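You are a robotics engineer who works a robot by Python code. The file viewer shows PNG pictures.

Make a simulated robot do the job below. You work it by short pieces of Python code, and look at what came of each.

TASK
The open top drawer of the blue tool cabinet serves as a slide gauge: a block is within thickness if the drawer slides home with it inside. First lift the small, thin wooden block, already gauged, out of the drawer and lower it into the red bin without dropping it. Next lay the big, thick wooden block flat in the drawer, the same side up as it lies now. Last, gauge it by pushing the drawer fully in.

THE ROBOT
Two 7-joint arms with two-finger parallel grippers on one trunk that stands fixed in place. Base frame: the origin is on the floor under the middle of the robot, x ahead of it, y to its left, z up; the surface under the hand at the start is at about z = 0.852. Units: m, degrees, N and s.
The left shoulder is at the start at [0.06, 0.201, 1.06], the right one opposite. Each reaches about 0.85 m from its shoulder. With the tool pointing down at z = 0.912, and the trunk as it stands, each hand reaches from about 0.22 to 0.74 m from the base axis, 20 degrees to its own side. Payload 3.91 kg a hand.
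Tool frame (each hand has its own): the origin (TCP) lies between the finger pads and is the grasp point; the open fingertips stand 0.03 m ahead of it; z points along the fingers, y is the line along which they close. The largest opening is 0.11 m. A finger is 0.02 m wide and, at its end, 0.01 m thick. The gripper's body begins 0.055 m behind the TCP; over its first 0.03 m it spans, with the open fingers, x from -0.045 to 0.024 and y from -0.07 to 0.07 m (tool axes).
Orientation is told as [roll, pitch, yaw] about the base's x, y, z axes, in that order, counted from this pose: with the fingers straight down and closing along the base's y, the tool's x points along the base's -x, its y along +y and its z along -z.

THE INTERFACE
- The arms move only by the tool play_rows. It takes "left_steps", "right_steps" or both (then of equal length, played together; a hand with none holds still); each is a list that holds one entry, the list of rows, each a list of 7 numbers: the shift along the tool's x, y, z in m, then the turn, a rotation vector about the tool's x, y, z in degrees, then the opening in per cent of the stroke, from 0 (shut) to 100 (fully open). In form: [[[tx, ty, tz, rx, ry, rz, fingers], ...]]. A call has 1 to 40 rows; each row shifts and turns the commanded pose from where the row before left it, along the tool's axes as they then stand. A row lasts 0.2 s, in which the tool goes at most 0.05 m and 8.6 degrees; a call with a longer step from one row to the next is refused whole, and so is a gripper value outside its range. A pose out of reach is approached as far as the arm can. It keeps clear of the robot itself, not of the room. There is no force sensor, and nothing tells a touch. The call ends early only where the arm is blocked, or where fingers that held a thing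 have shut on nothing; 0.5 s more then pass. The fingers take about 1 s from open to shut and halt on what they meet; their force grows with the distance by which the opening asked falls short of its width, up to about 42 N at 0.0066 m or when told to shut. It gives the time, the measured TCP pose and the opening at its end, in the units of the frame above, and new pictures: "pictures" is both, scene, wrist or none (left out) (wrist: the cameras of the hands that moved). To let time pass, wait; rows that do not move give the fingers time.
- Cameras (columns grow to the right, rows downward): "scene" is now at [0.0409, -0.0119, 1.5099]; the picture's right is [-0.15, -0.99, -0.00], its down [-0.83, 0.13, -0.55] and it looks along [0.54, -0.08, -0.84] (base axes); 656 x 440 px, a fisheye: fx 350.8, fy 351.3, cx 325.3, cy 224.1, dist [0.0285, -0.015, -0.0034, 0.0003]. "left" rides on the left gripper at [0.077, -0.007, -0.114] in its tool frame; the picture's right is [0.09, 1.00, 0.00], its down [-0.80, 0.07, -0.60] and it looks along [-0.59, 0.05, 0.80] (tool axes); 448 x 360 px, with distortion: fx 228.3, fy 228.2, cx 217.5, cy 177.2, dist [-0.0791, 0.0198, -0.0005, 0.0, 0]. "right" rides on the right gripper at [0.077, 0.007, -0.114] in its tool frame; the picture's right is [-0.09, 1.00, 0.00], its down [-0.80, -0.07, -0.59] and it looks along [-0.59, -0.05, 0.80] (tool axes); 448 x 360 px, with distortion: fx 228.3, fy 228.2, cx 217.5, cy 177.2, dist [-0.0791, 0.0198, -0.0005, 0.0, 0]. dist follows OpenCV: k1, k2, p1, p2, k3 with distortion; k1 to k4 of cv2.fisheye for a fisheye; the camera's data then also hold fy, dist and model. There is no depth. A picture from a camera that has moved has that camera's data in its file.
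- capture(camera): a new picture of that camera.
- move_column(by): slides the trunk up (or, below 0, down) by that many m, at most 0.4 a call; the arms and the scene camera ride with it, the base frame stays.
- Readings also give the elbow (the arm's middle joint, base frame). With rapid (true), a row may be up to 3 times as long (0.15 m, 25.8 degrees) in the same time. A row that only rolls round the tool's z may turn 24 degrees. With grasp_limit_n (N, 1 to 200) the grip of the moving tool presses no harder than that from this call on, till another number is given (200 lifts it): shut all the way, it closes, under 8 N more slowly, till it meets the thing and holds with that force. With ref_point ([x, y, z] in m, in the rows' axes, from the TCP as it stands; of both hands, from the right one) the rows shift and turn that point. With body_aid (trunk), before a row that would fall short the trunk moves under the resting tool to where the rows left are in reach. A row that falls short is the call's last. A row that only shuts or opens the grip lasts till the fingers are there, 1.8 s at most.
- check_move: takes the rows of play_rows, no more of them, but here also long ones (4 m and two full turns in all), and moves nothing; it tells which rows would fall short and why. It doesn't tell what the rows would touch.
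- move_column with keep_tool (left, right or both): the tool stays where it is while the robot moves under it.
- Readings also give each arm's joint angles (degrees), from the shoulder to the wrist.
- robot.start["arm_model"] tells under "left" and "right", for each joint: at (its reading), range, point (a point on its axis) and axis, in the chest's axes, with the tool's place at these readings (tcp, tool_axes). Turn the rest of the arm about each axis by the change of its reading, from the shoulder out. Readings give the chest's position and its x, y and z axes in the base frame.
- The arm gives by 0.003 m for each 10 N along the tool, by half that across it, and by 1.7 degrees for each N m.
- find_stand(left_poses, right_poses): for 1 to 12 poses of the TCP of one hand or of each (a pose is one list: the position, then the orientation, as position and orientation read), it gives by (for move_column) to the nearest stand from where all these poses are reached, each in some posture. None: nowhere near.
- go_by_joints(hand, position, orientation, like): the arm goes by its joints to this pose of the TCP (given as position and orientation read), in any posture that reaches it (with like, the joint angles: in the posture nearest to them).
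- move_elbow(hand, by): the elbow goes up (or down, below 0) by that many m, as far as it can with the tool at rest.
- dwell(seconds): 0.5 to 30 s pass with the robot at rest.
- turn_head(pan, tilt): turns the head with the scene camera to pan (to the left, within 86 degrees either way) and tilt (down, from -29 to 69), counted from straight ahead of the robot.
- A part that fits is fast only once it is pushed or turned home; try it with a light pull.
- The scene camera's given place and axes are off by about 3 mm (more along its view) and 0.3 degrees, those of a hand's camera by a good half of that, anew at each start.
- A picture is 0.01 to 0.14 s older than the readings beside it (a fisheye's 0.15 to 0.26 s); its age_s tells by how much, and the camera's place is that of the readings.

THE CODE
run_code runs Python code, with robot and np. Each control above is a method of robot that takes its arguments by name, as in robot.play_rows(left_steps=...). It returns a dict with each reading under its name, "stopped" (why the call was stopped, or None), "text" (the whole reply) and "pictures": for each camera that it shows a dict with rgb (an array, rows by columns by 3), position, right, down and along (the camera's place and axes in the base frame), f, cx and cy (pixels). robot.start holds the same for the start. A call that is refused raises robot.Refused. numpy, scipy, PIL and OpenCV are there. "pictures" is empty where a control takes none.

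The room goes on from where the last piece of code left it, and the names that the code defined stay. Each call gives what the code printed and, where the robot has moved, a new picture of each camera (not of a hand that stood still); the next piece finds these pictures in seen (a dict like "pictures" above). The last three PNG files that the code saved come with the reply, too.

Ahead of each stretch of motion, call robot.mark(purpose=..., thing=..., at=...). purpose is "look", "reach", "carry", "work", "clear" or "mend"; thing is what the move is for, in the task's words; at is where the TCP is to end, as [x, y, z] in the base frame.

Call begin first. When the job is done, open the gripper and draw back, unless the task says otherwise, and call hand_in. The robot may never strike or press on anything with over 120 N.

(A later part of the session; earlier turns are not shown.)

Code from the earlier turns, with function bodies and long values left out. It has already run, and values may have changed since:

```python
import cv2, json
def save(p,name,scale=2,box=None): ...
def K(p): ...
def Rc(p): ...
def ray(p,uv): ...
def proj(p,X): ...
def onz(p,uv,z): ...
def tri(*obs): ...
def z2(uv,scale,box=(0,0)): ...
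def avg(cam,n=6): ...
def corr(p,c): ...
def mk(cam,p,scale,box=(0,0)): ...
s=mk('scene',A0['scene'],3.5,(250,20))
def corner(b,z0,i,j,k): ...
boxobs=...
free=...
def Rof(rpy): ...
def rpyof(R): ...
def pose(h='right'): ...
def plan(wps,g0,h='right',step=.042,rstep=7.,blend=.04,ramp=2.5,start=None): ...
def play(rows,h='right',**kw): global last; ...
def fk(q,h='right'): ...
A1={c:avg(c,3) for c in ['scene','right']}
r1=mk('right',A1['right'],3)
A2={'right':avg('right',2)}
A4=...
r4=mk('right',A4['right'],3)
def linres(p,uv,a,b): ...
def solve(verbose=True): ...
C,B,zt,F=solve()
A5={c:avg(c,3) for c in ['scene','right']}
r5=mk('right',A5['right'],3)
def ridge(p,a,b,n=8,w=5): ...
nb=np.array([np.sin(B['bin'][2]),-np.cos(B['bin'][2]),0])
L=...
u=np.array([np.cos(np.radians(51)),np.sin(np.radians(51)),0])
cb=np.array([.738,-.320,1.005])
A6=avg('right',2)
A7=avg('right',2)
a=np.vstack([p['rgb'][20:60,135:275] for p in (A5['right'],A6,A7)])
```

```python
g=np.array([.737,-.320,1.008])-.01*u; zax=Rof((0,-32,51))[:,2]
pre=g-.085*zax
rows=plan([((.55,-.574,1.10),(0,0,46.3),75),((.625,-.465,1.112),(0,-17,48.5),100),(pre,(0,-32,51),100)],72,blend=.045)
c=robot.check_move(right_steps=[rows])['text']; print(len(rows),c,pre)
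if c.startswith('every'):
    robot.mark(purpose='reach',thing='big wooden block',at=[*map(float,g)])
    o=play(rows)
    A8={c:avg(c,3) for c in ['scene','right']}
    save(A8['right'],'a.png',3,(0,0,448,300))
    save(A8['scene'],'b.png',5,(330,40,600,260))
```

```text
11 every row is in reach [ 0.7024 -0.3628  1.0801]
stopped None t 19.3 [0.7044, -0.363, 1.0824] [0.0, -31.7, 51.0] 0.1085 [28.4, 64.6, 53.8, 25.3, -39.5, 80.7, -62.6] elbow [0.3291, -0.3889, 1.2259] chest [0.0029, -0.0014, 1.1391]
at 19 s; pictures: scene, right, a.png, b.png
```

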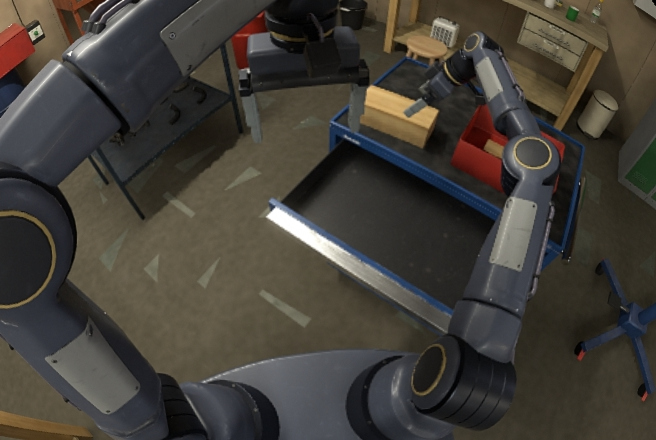

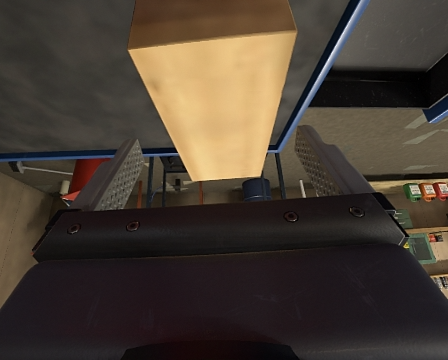

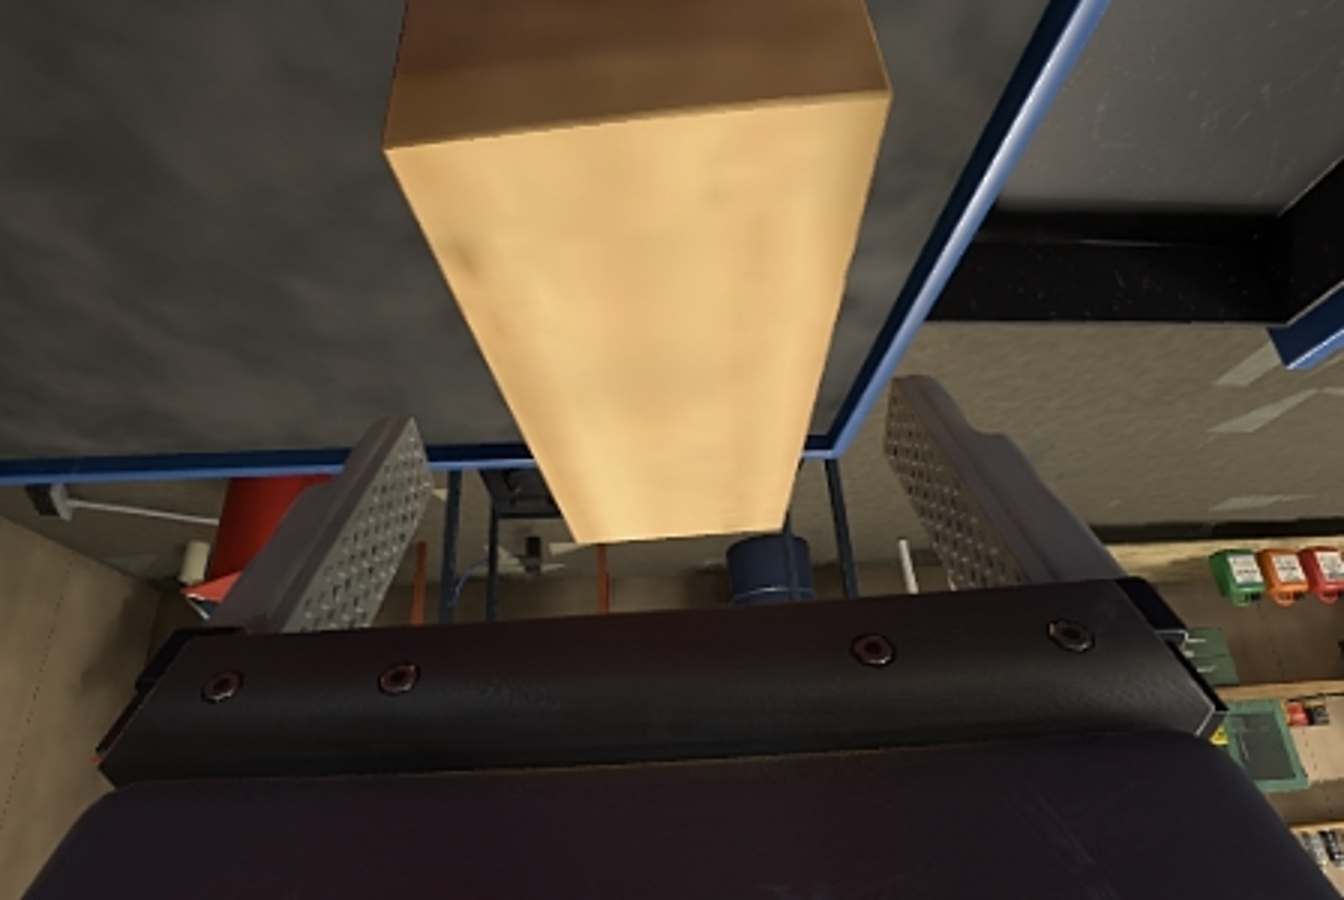

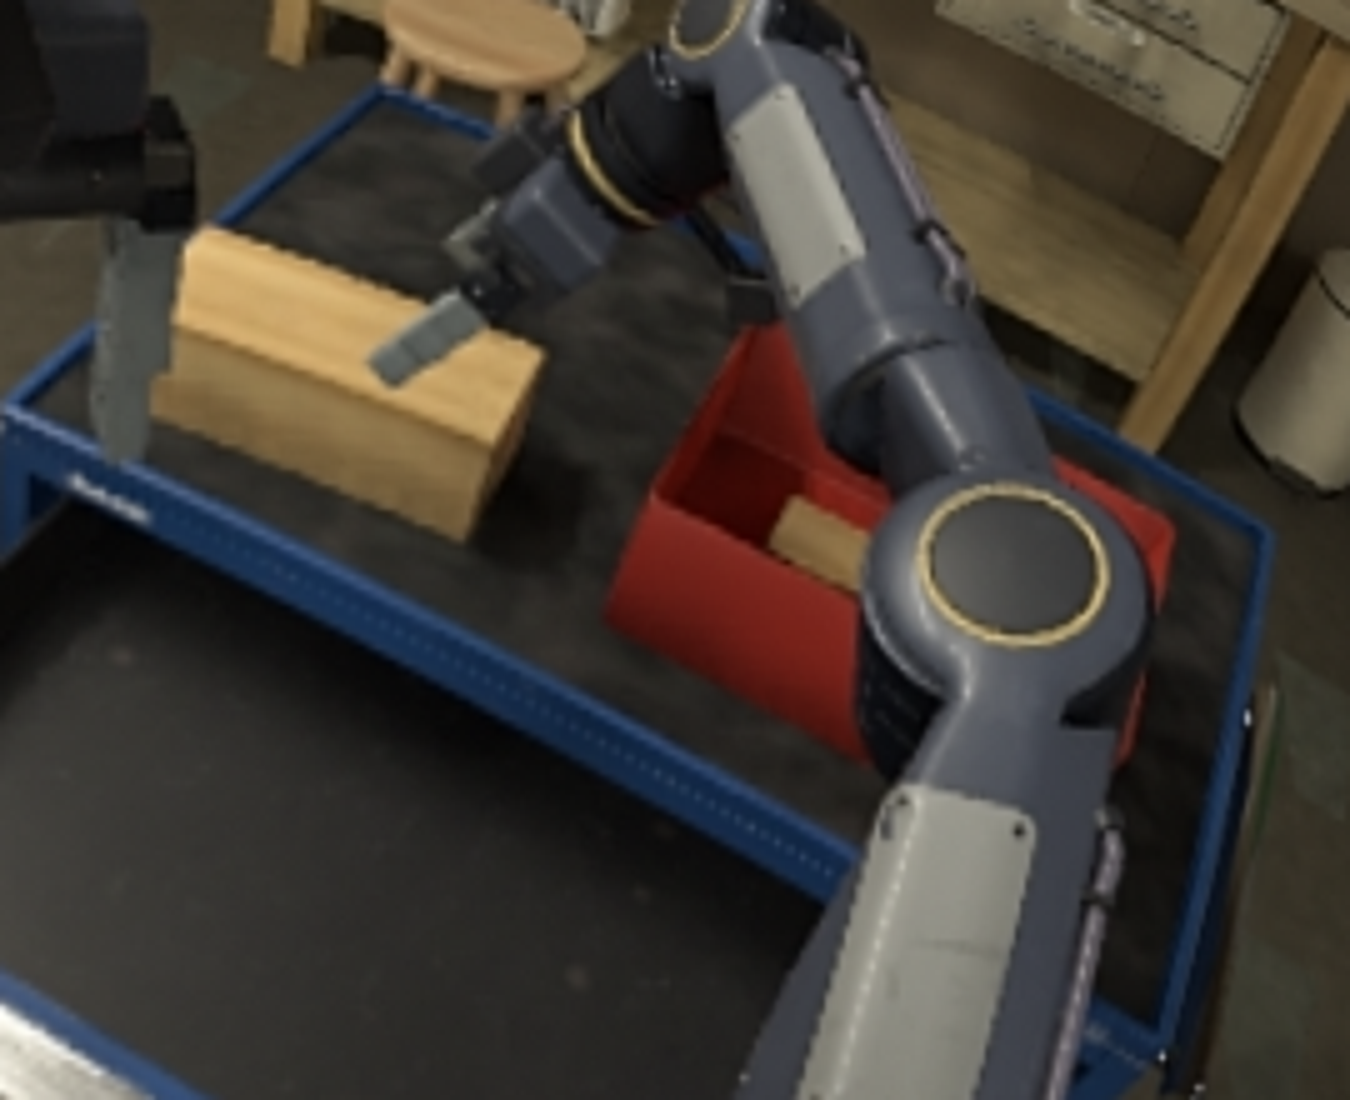

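```python
r8=mk('right',A8['right'],3); s8=mk('scene',A8['scene'],5,(330,40))
tops=[((-1,-1,1),r8(892,92)),((-1,1,1),r8(383,149)),((1,1,1),r8(578,544)),((1,-1,1),r8(783,529))]
boxobs['big']+=tops
free['fp1'][0].append(r8(1287,368))
free['rimin_lf']=([r8(831,449),s8(24,406),s(301,271)],None)
C,B,zt,F=solve()
pc=corr(A8['right'],C['right']); p,R=pose()
for z in (1.022,1.027,1.032):
    X=np.array([onz(pc,ob[2],z) for _,ob in tops]); d=X[2]+X[3]-X[0]-X[1]
    print(z,X.mean(0),np.degrees(np.arctan2(d[1],d[0])),'L',np.linalg.norm(d)/2,'W',np.linalg.norm(X[0]-X[1]),np.linalg.norm(X[2]-X[3]),'tool y',((X-p)@R)[:,1])
# finger tips' inner corners check
for sy in (-1,1): print((proj(pc,p+R@np.array([.01,sy*.055,.03]))[0]+.5)*3,(proj(pc,p+R@np.array([-.01,sy*.055,.03]))[0]+.5)*3)
```

```text
rms 0.5880964829893722 [(('small', (-1, -1, 1), 'right'), np.float64(2.5)), (('bin', (1, -1, 0), 'left'), np.float64(-3.1))]
scene [ 0.0015 -0.0011  0.0001] [-0.4105  0.4596 -0.1257]
left [ 0.0013 -0.0007  0.0018] [-0.1287  0.1266  0.0008]
right [0.0003 0.0007 0.0012] [ 0.0197  0.1569 -0.0469]
small [ 0.5934 -0.1467  0.502   0.1382  0.0504  0.0395] 28.764222571717937
big [ 0.7343 -0.3177  0.8975  0.1977  0.0894  0.0674] 51.4204751362119
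bin [ 0.5584 -0.5832  0.8119  0.2583  0.2006  0.0893] 46.51859986051367
binin [ 0.5584 -0.5832  0.8119  0.2501  0.1924  0.0859] 46.51859986051367
zt 0.9621238804107867 0.001242495972711158 wall [0.0041 0.0034] sd big [0.0012 0.0015 0.0038 0.0015 0.0009 0.0013]
hl [0.5058 0.0471 0.9274]
hl2 [0.5279 0.0221 0.9312]
fp1 [0.5554 0.0297 0.9312]
fp2 [0.5453 0.0381 0.9328]
rimin_rf [ 0.2961 -0.6218  0.9656]
rim_rb [ 0.5934 -0.924   0.9839]
rimin_lf [ 0.7596 -0.1558  0.9696]
1.022 [ 0.7426 -0.3081  1.022 ] 51.3815620658201 L 0.2122424733117924 W 0.09515535850843616 0.09595118106769808 tool y [ 0.0518 -0.0434 -0.0424  0.0536]
1.027 [ 0.7373 -0.3143  1.027 ] 51.38156206582011 L 0.20315286860954848 W 0.09108018646277599 0.09184192671813354 tool y [ 0.0499 -0.0411 -0.0402  0.0517]
1.032 [ 0.732  -0.3206  1.032 ] 51.38156206582007 L 0.19406326390730405 W 0.08700501441711568 0.08773267236856884 tool y [ 0.0481 -0.0389 -0.038   0.0498]
[403.5564 414.4788] [426.9445 486.5365]
[881.4388 376.4711] [872.7325 453.4688]
at 19 s; pictures: none, as the robot has not moved
```

```python
Rg=Rof((0,-32,51.4)); u=np.array([np.cos(np.radians(51.4)),np.sin(np.radians(51.4)),0])
g=np.array([.7355,-.3165,1.008])-.007*u-.002*Rg[:,1]
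rows=plan([(g,(0,-32,51.4),100)],100,step=.03,ramp=2)
c=robot.check_move(right_steps=[rows])['text']; print(len(rows),c,g)
if c.startswith('every'):
    robot.mark(purpose='reach',thing='big wooden block',at=[*map(float,g)])
    o=play(rows+[[0,0,0,0,0,0,0]],grasp_limit_n=200)
    A9={c:avg(c,3) for c in ['scene','right']}
    save(A9['right'],'a.png',3,(0,0,448,300))
    save(A9['scene'],'b.png',5,(330,40,600,260))
```

```text
5 every row is in reach [ 0.7327 -0.3232  1.008 ]
stopped None t 21.6 [0.733, -0.3208, 1.0045] [0.0, -32.1, 51.0] 0.0901 [25.1, 73.1, 51.2, 23.0, -39.9, 73.2, -63.2] elbow [0.3552, -0.3639, 1.1838] chest [0.003, -0.0013, 1.1391]
at 22 s; pictures: scene, right, a.png, b.png
```

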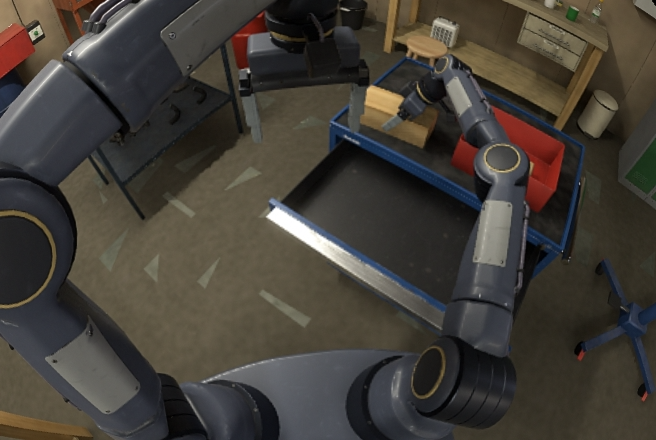

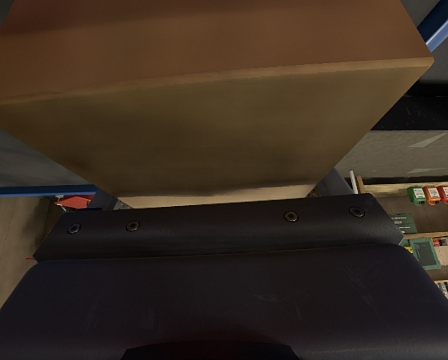

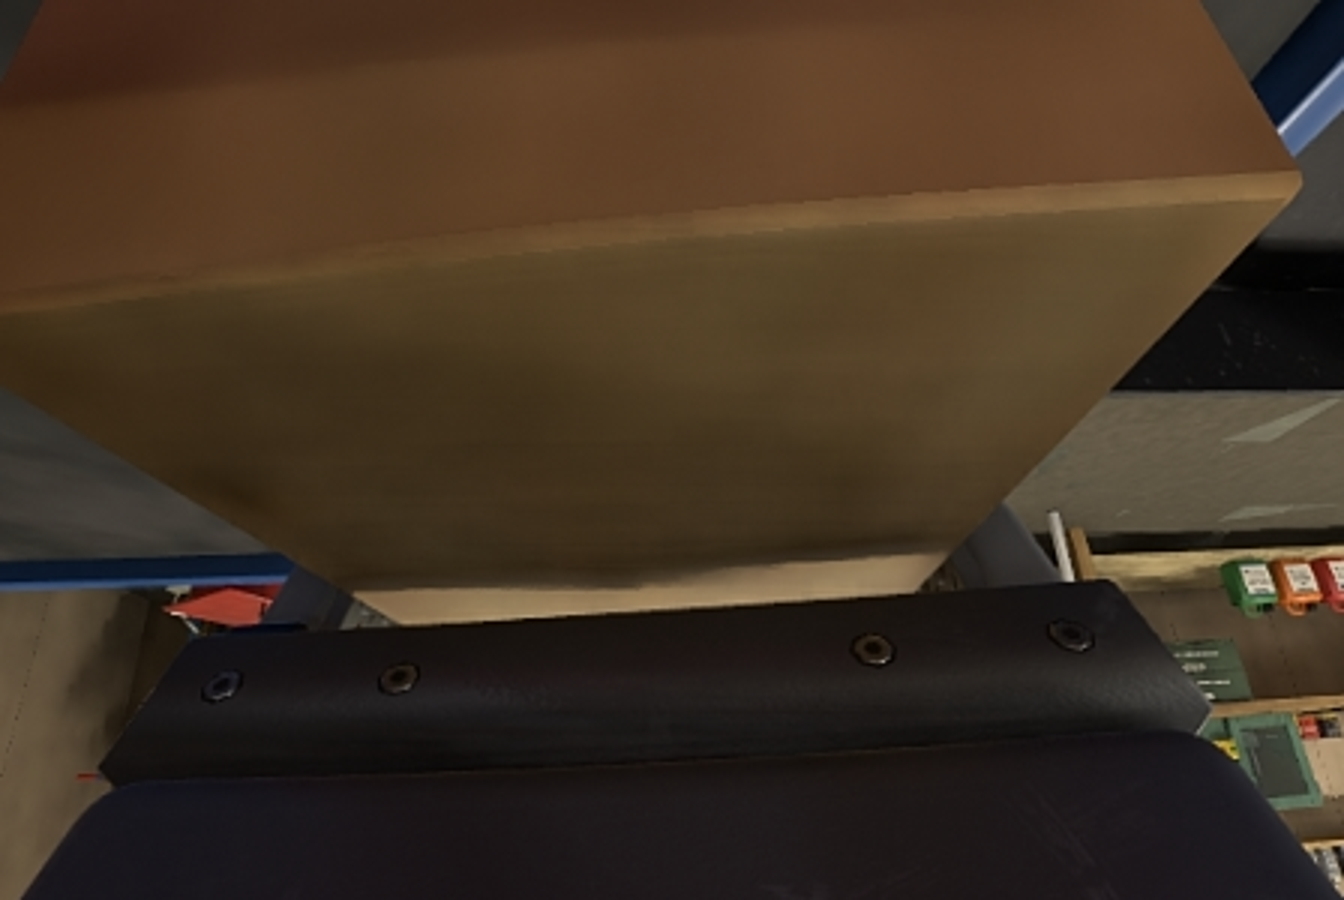

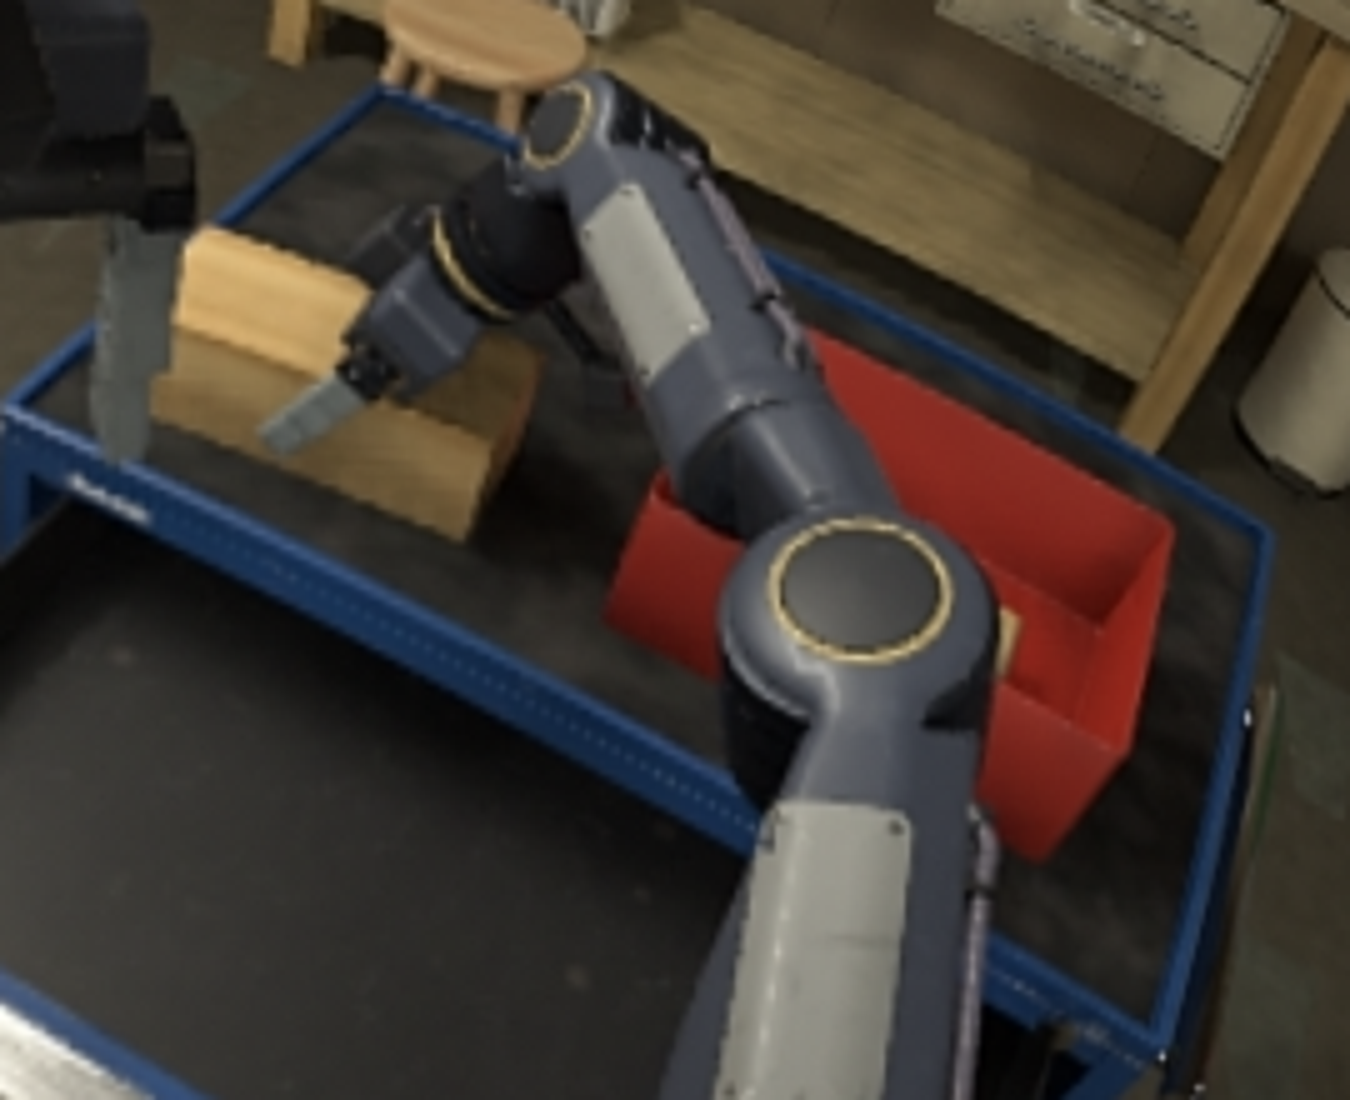

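```python
a=np.radians(45.1); U=np.array([np.cos(a),np.sin(a),0]); N=np.array([np.sin(a),-np.cos(a),0]); Z=np.array([0,0,1.])
cab=lambda uu,nn,z:uu*U+nn*N+z*Z
p,R=pose(); print(p@U,p@N)
tgt=cab(.215,.503,.896)
rows=plan([(p+.055*Z-.006*N,(0,-32.1,51),0),(cab(.215,.503,1.05),(0,-32.1,45.5),0),(tgt,(0,-32.1,45.5),0)],0,step=.033,blend=.05,ramp=3.5)
c=robot.check_move(right_steps=[rows])['text']; print(len(rows),c,tgt)
if c.startswith('every'):
    robot.mark(purpose='carry',thing='big wooden block',at=[*map(float,tgt)])
    o=play(rows)
    A10={c:avg(c,3) for c in ['scene','right','left']}
    save(A10['right'],'a.png',3,(0,0,448,300))
    save(A10['scene'],'b.png',5,(250,70,520,290))
    save(A10['left'],'c.png',4.5,(0,0,280,220))
```

```text
0.29016844136544434 0.7456567009258005
16 every row is in reach [ 0.5081 -0.2028  0.896 ]
stopped None t 25.7 [0.5051, -0.2046, 0.897] [0.0, -32.2, 46.0] 0.0901 [39.5, 50.0, 32.0, 107.9, -61.5, 14.0, -13.1] elbow [0.2597, -0.4296, 1.2858] chest [0.0021, -0.0013, 1.1416]
at 26 s; pictures: scene, right, a.png, b.png, c.png
```

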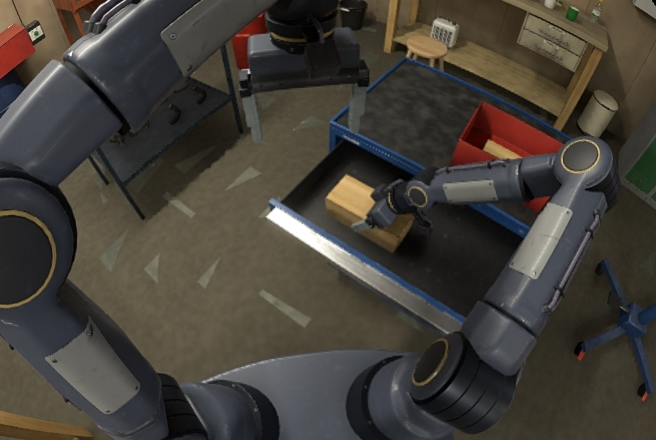

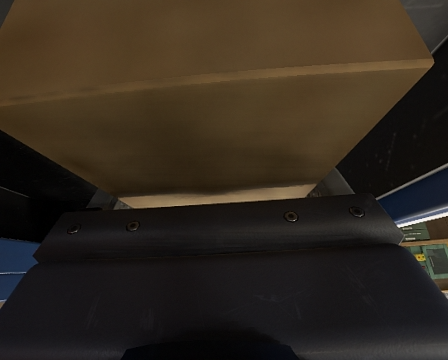

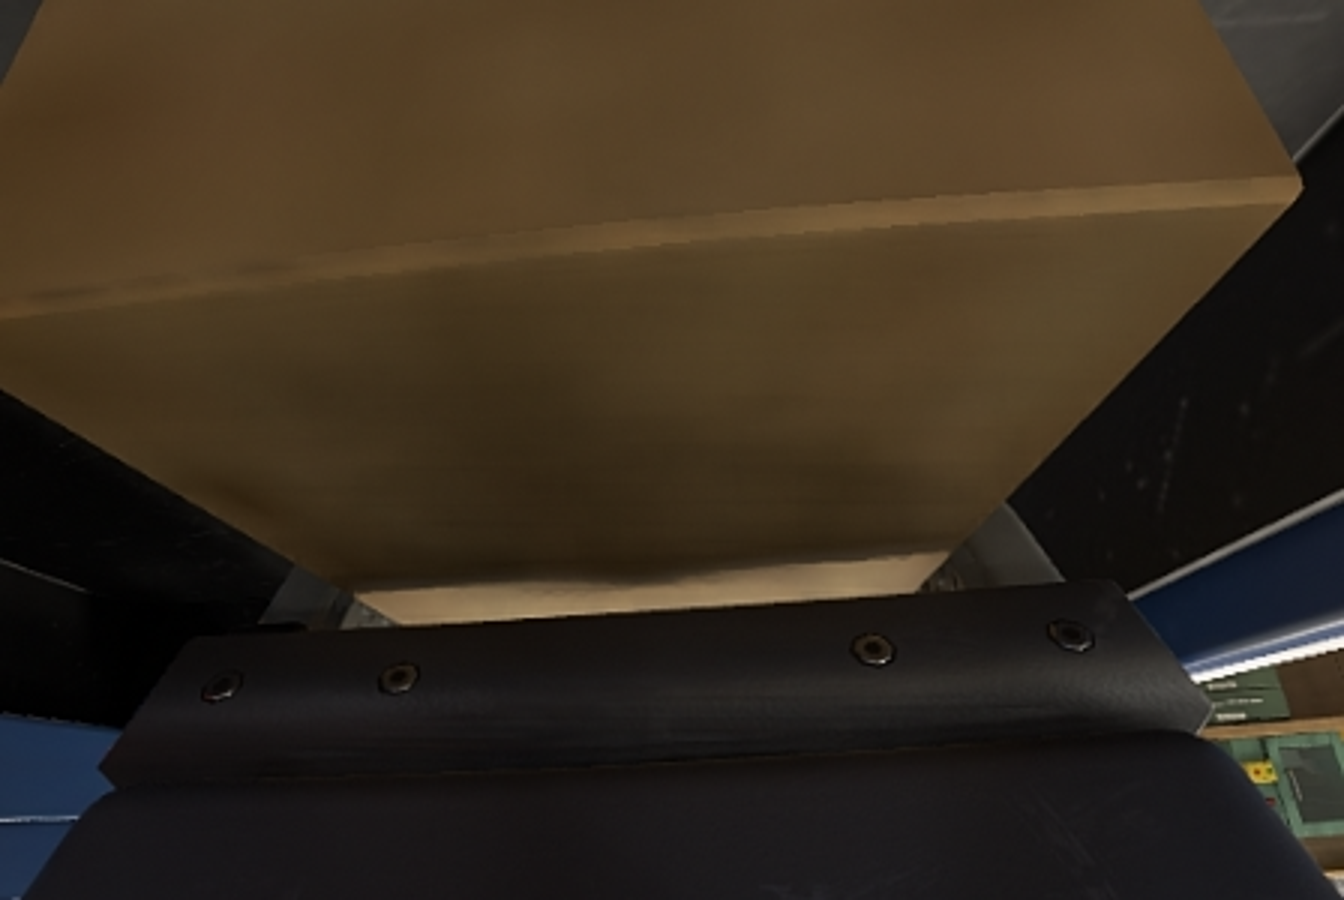

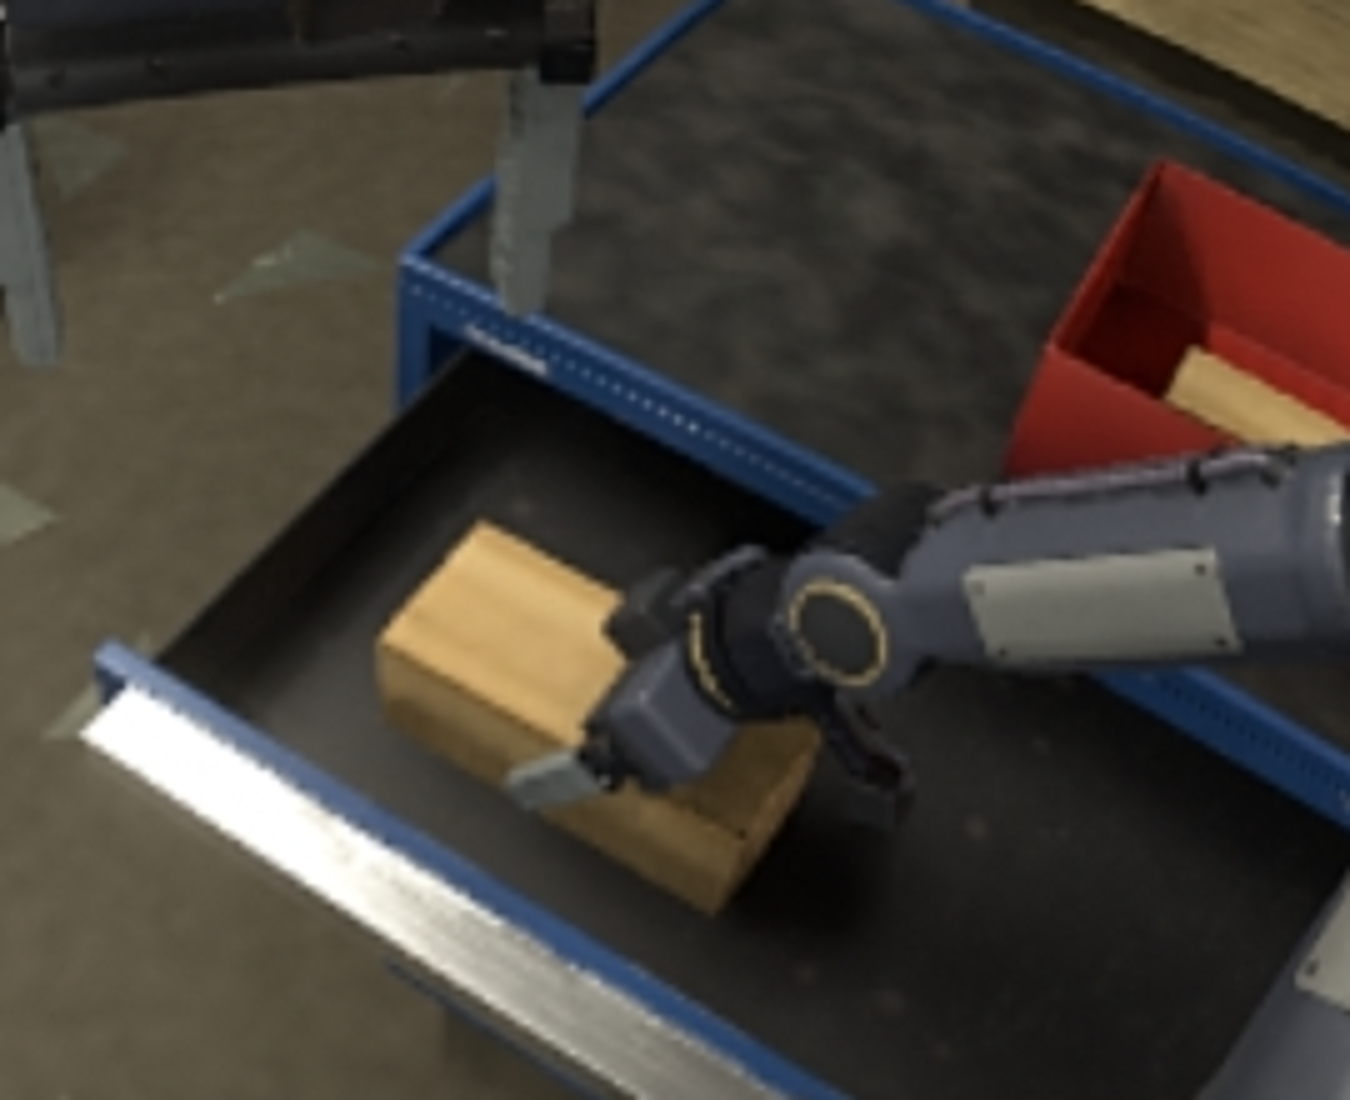

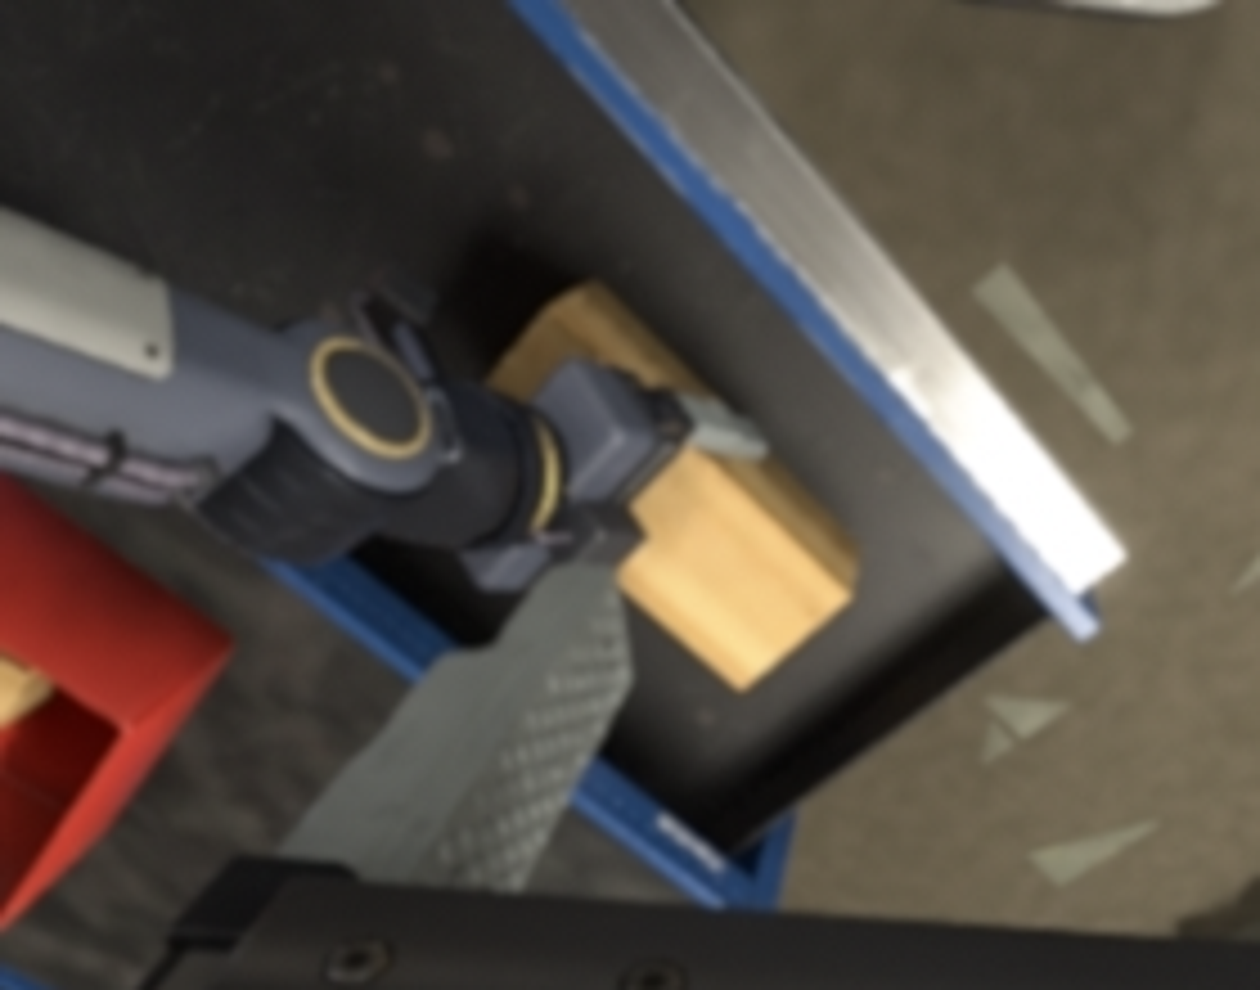

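```python
def onN(ob,n):
    c,p,uv=ob; o,d=ray(corr(p,C[c]),uv); X=o+d*(n-o@N)/(d@N); return np.array([X@U,X@N,X[2]])
def onZ(ob,z):
    c,p,uv=ob; X=onz(corr(p,C[c]),uv,z); return np.array([X@U,X@N,X[2]])
def lineNZ(obs):
    A=[];b=[]
    for c,p,uv in obs:
        o,d=ray(corr(p,C[c]),uv); n=np.array([d[2],-(d@N)]); n/=np.linalg.norm(n); A.append(n); b.append(n@[o@N,o[2]])
    x=np.linalg.lstsq(np.array(A),np.array(b),rcond=None)[0]; return x,np.array(A)@x-b
r10=mk('right',A10['right'],3); s10=mk('scene',A10['scene'],5,(250,70)); l10=mk('left',A10['left'],4.5)
print('rail bottom',lineNZ([r10(0,711),r10(120,728),r1(0,152),r1(318,540),s10(600,408),s10(800,514)]))
print('rail seam',lineNZ([r10(0,821),r10(70,820),r1(0,248),r1(295,582)]))
for k in ('hl','hl2','fp1','fp2','rimin_rf','rimin_lf'): print(k,F[k]@U,F[k]@N,F[k][2])
print('block top',tri(*[(corr(p,C[c]),uv) for c,p,uv in (s10(482,519),l10(742,693))]))
p,R=pose(); zax=R[:,2]
up=p-.05*zax+.05*Z
st=cab(.14,.287,.922)
for pit in (0,-10,-20):
    rows=plan([(up,(0,-30,45.5),100),(cab(.14,.28,1.0),(0,pit,45.1),0),(st,(0,pit,45.1),0),(cab(.14,.6,.922),(0,pit,45.1),0)],100)
    print(len(rows),robot.check_move(right_steps=[rows])['text'])
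# finger outline in tool frame (x=+0.01 plane), opening .086
pr=corr(A1['right'],C['right']); pp=np.array([0.5907,-0.1476,0.9924]);RR=Rof([0.2,-0.1,28.5])
for uv in [(458,413),(430,414),(410,432),(388,474),(358,484),(325,535),(272,620)]:
    o,d=ray(pr,z2(uv,3)); o=RR.T@(o-pp); d=RR.T@d; print(o+d*(.01-o[0])/d[0])
```

```text
rail bottom (array([0.6398, 0.9331]), array([-0.0001,  0.0001,  0.0006,  0.0005, -0.0003, -0.0009]))
rail seam (array([0.639 , 0.9547]), array([-0.0001,  0.0001,  0.0001, -0.0001]))
hl 0.39038623110777426 0.3250499212679058 0.9274442735340263
hl2 0.388327373349408 0.3583256713877919 0.9311739831545692
fp1 0.41311700509047317 0.372463350999931 0.9311908068430308
fp2 0.41187058691953304 0.3593796006951639 0.9328173075550333
rimin_rf -0.23144441703031912 0.6486158384202593 0.9655933060818417
rimin_lf 0.42588617759300185 0.6480330259353084 0.9695708925300129
block top (array([ 0.6089, -0.1587,  0.9235]), [array([-0.5,  0.1]), array([-0.5,  0. ])])
19 every row is in reach
19 every row is in reach
19 every row is in reach
[ 0.01   -0.0419  0.0286]
[ 0.01   -0.0489  0.0294]
[ 0.01   -0.0513  0.0209]
[ 0.01   -0.0506  0.0027]
[ 0.01   -0.0559 -0.0004]
[ 0.01   -0.056  -0.0176]
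[ 0.01   -0.056  -0.0399]
at 26 s; pictures: scene
```

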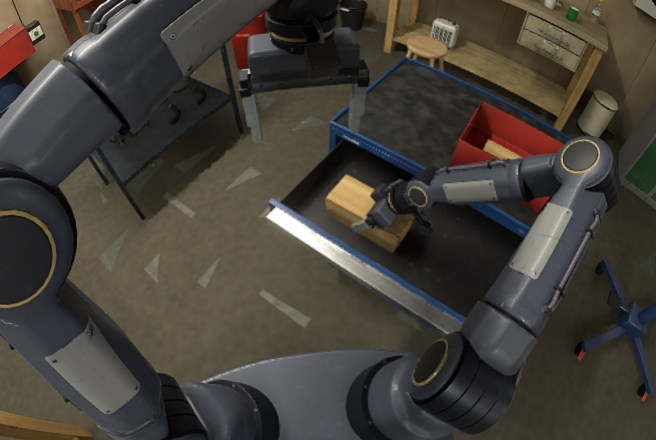

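```python
p,R=pose()
robot.mark(purpose='carry',thing='big wooden block',at=[*map(float,p-.0025*Z)])
o=play([[*map(float,R.T@(-.0025*Z)),0,0,0,0]])
robot.mark(purpose='clear',thing='big wooden block',at=[*map(float,up)])
o=play([[0,0,0,0,0,0,100]])
A11=avg('right',1)
p,R=pose(); up=p-.05*R[:,2]+.055*Z
st=cab(.14,.29,.918)
rows=plan([(up,(0,-30,45.8),100),(cab(.17,.43,.997),(0,-24,45.5),70),(cab(.14,.282,.997),(0,-10,45.1),0),(st,(0,-10,45.1),0)],100)
c=robot.check_move(right_steps=[rows])['text']; print(len(rows),c,np.round([r[6] for r in rows]))
if c.startswith('every') and o['right_grip_width']>.105:
    robot.mark(purpose='reach',thing='top drawer',at=[*map(float,st)])
    o=play(rows)
    A12={c:avg(c,3) for c in ['scene','right','left']}
    save(A12['right'],'a.png',3,(0,0,448,300))
    save(A12['scene'],'b.png',4,(250,70,590,360))
    save(A11,'c.png',1)
```

```text
stopped None t 26.1 [0.5052, -0.2047, 0.897] [-0.1, -32.4, 46.0] 0.0901 [39.7, 50.1, 32.2, 107.8, -61.4, 14.0, -13.4] elbow [0.261, -0.4328, 1.2873] chest [0.0018, -0.0012, 1.1416]
stopped None t 27.6 [0.5057, -0.2069, 0.8936] [0.1, -32.5, 45.9] 0.1099 [39.6, 50.5, 31.7, 107.7, -61.7, 13.6, -13.3] elbow [0.2601, -0.4317, 1.285] chest [0.0022, -0.0013, 1.1414]
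12 every row is in reach [100. 100.  99.  90.  75.  58.  41.  23.   6.   0.   0.   0.]
stopped None t 31.2 [0.3054, -0.1034, 0.9181] [-0.2, -9.9, 45.0] 0.0 [4.6, 40.4, 23.2, 138.4, -91.8, 29.2, 57.5] elbow [0.2802, -0.3054, 1.3745] chest [0.0026, -0.0002, 1.1401]
at 31 s; pictures: scene, right, a.png, b.png, c.png
```

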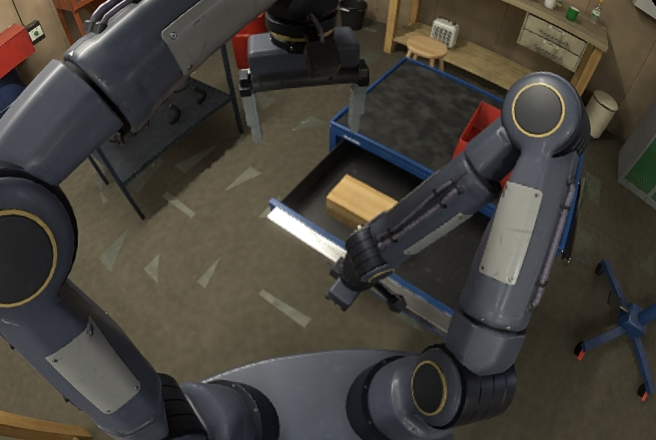

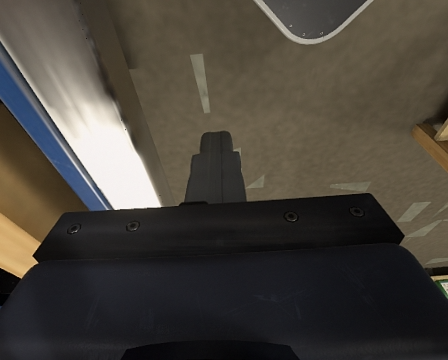

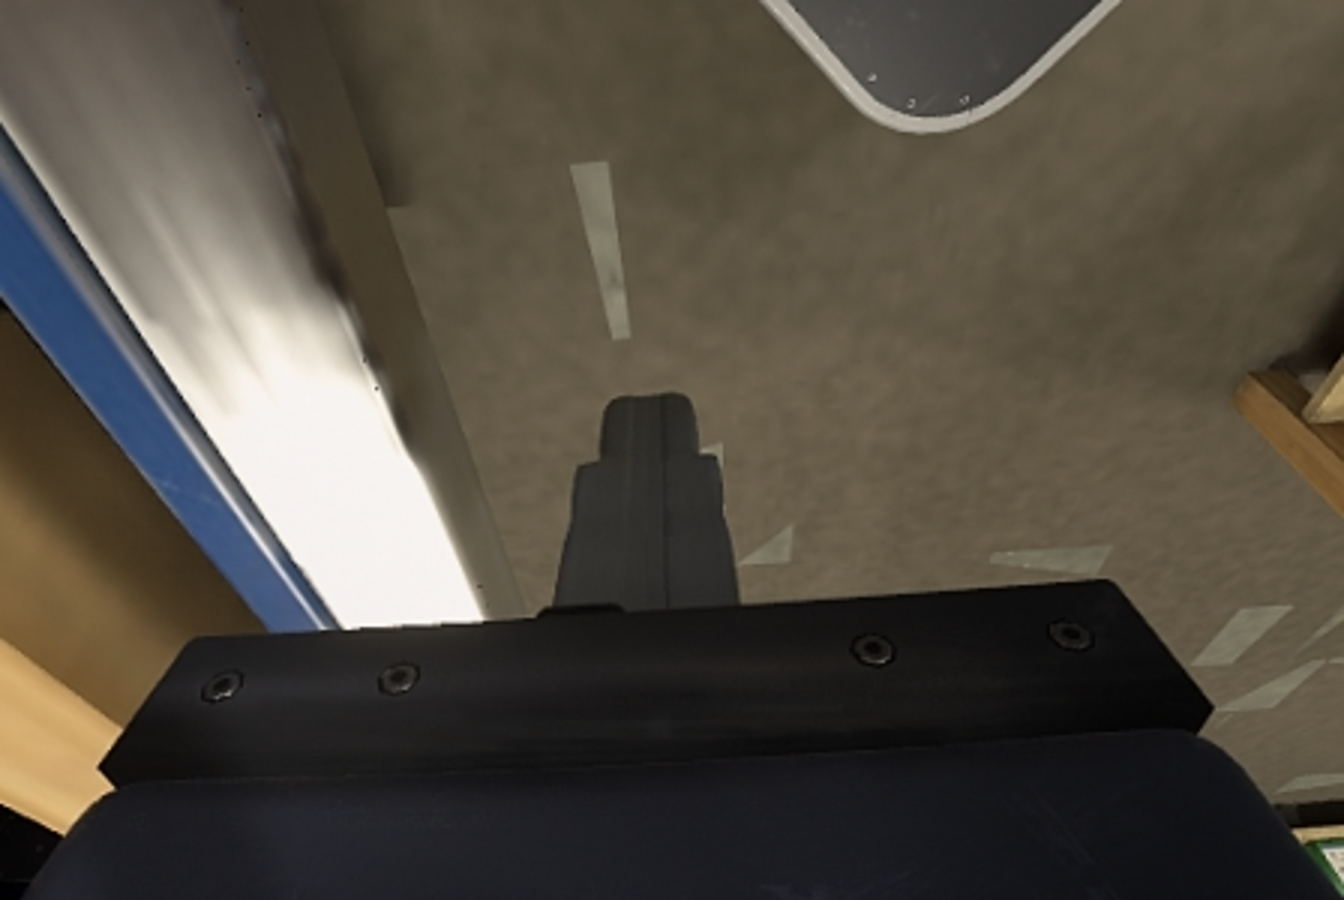

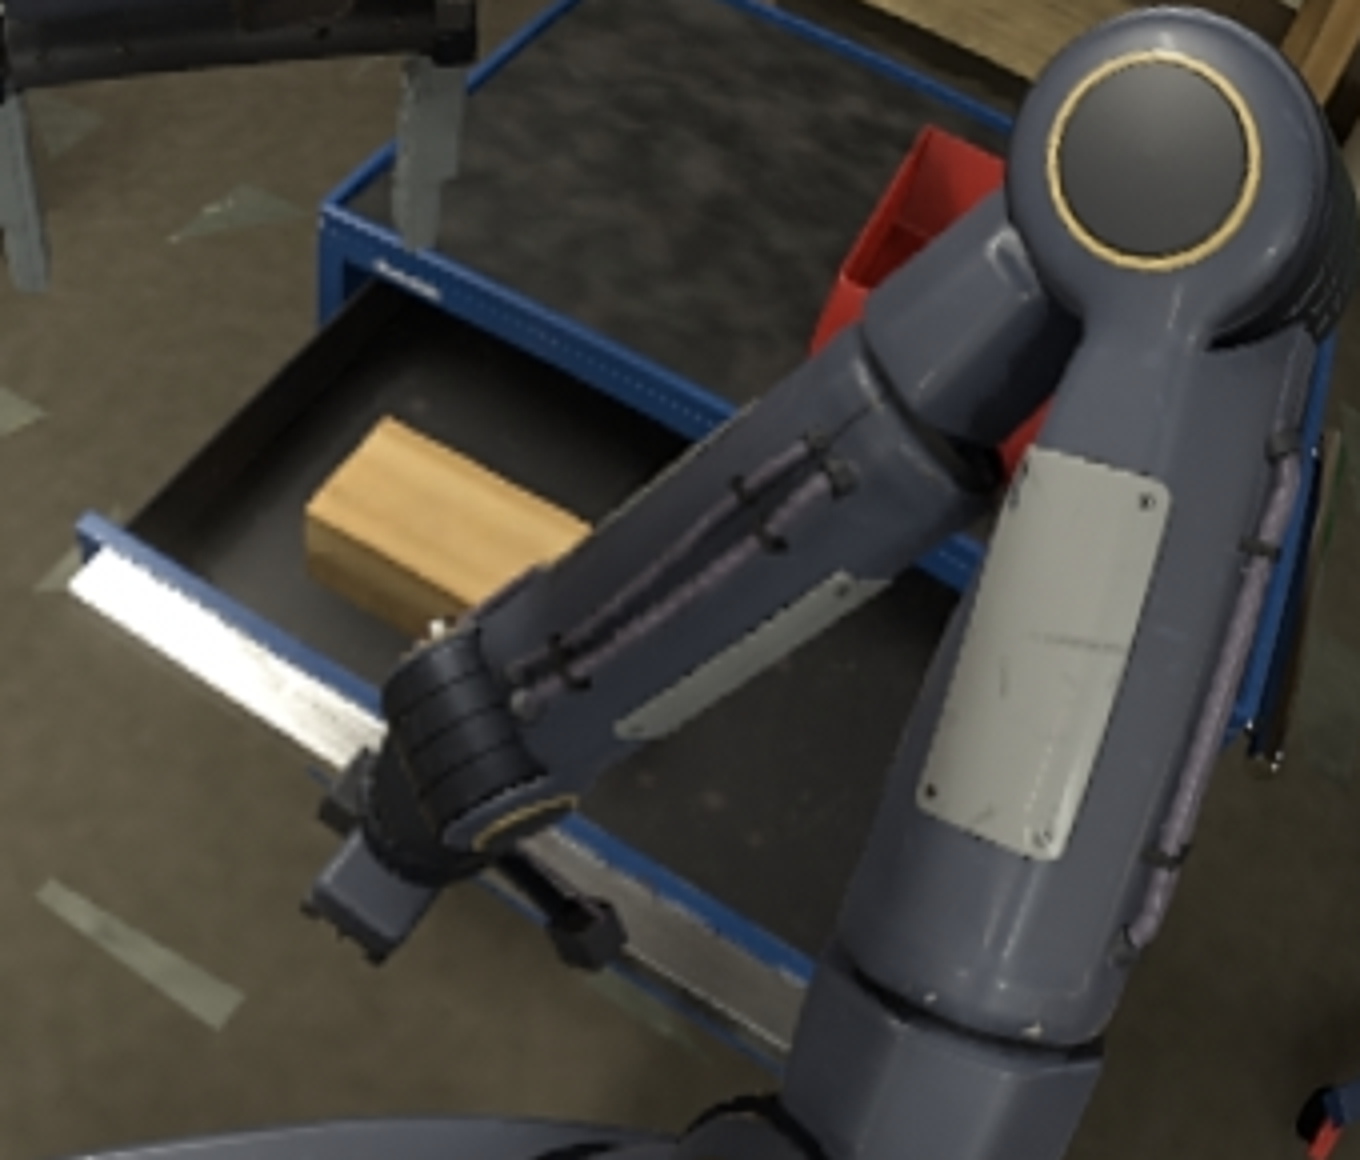

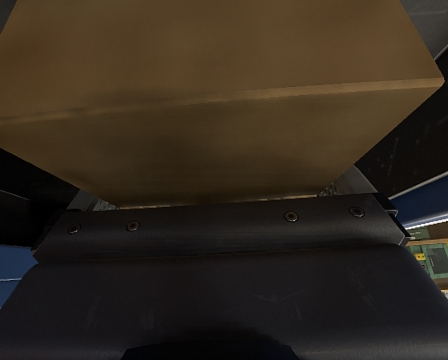

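```python
r12=mk('right',A12['right'],3)
print('lip bottom',onN(r12(310,0),.325),onN(r12(527,610),.325),'top edge',onZ(r12(486,618),.929),'panel',onZ(r12(335,625),.932),onZ(r12(268,630),.932))
end=cab(.14,.563,.921)
rows=plan([(end,(-12,-10,45.1),0)],0,step=.026,ramp=5)
c=robot.check_move(right_steps=[rows])['text']; print(len(rows),c,np.round([r[1] for r in rows],3))
if c.startswith('every'):
    robot.mark(purpose='work',thing='top drawer',at=[*map(float,cab(.14,.59,.921))])
    o=play(rows); print(pose()[0]@N)
    A13={c:avg(c,3) for c in ['scene','right','left']}
    save(A13['right'],'a.png',3,(0,0,448,300))
    save(A13['scene'],'b.png',4,(290,70,630,360))
    save(A13['left'],'c.png',5,(0,40,240,230))
```

```text
lip bottom [0.0579 0.325  0.9098] [0.1897 0.325  0.9083] top edge [0.1652 0.3263 0.929 ] panel [0.1607 0.358  0.932 ] [0.1612 0.3738 0.932 ]
15 every row is in reach [-0.005 -0.01  -0.015 -0.02  -0.025 -0.025 -0.025 -0.025 -0.025 -0.025
 -0.025 -0.02  -0.014 -0.009 -0.004]
stopped None t 34.6 [0.4991, -0.2989, 0.9195] [-11.8, -9.8, 45.1] 0.0 [29.8, 40.5, 21.7, 105.5, -68.1, 32.3, -3.7] elbow [0.2499, -0.3926, 1.3441] chest [0.002, -0.0001, 1.1399]
0.56451742548417
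at 35 s; pictures: scene, right, a.png, b.png, c.png
```

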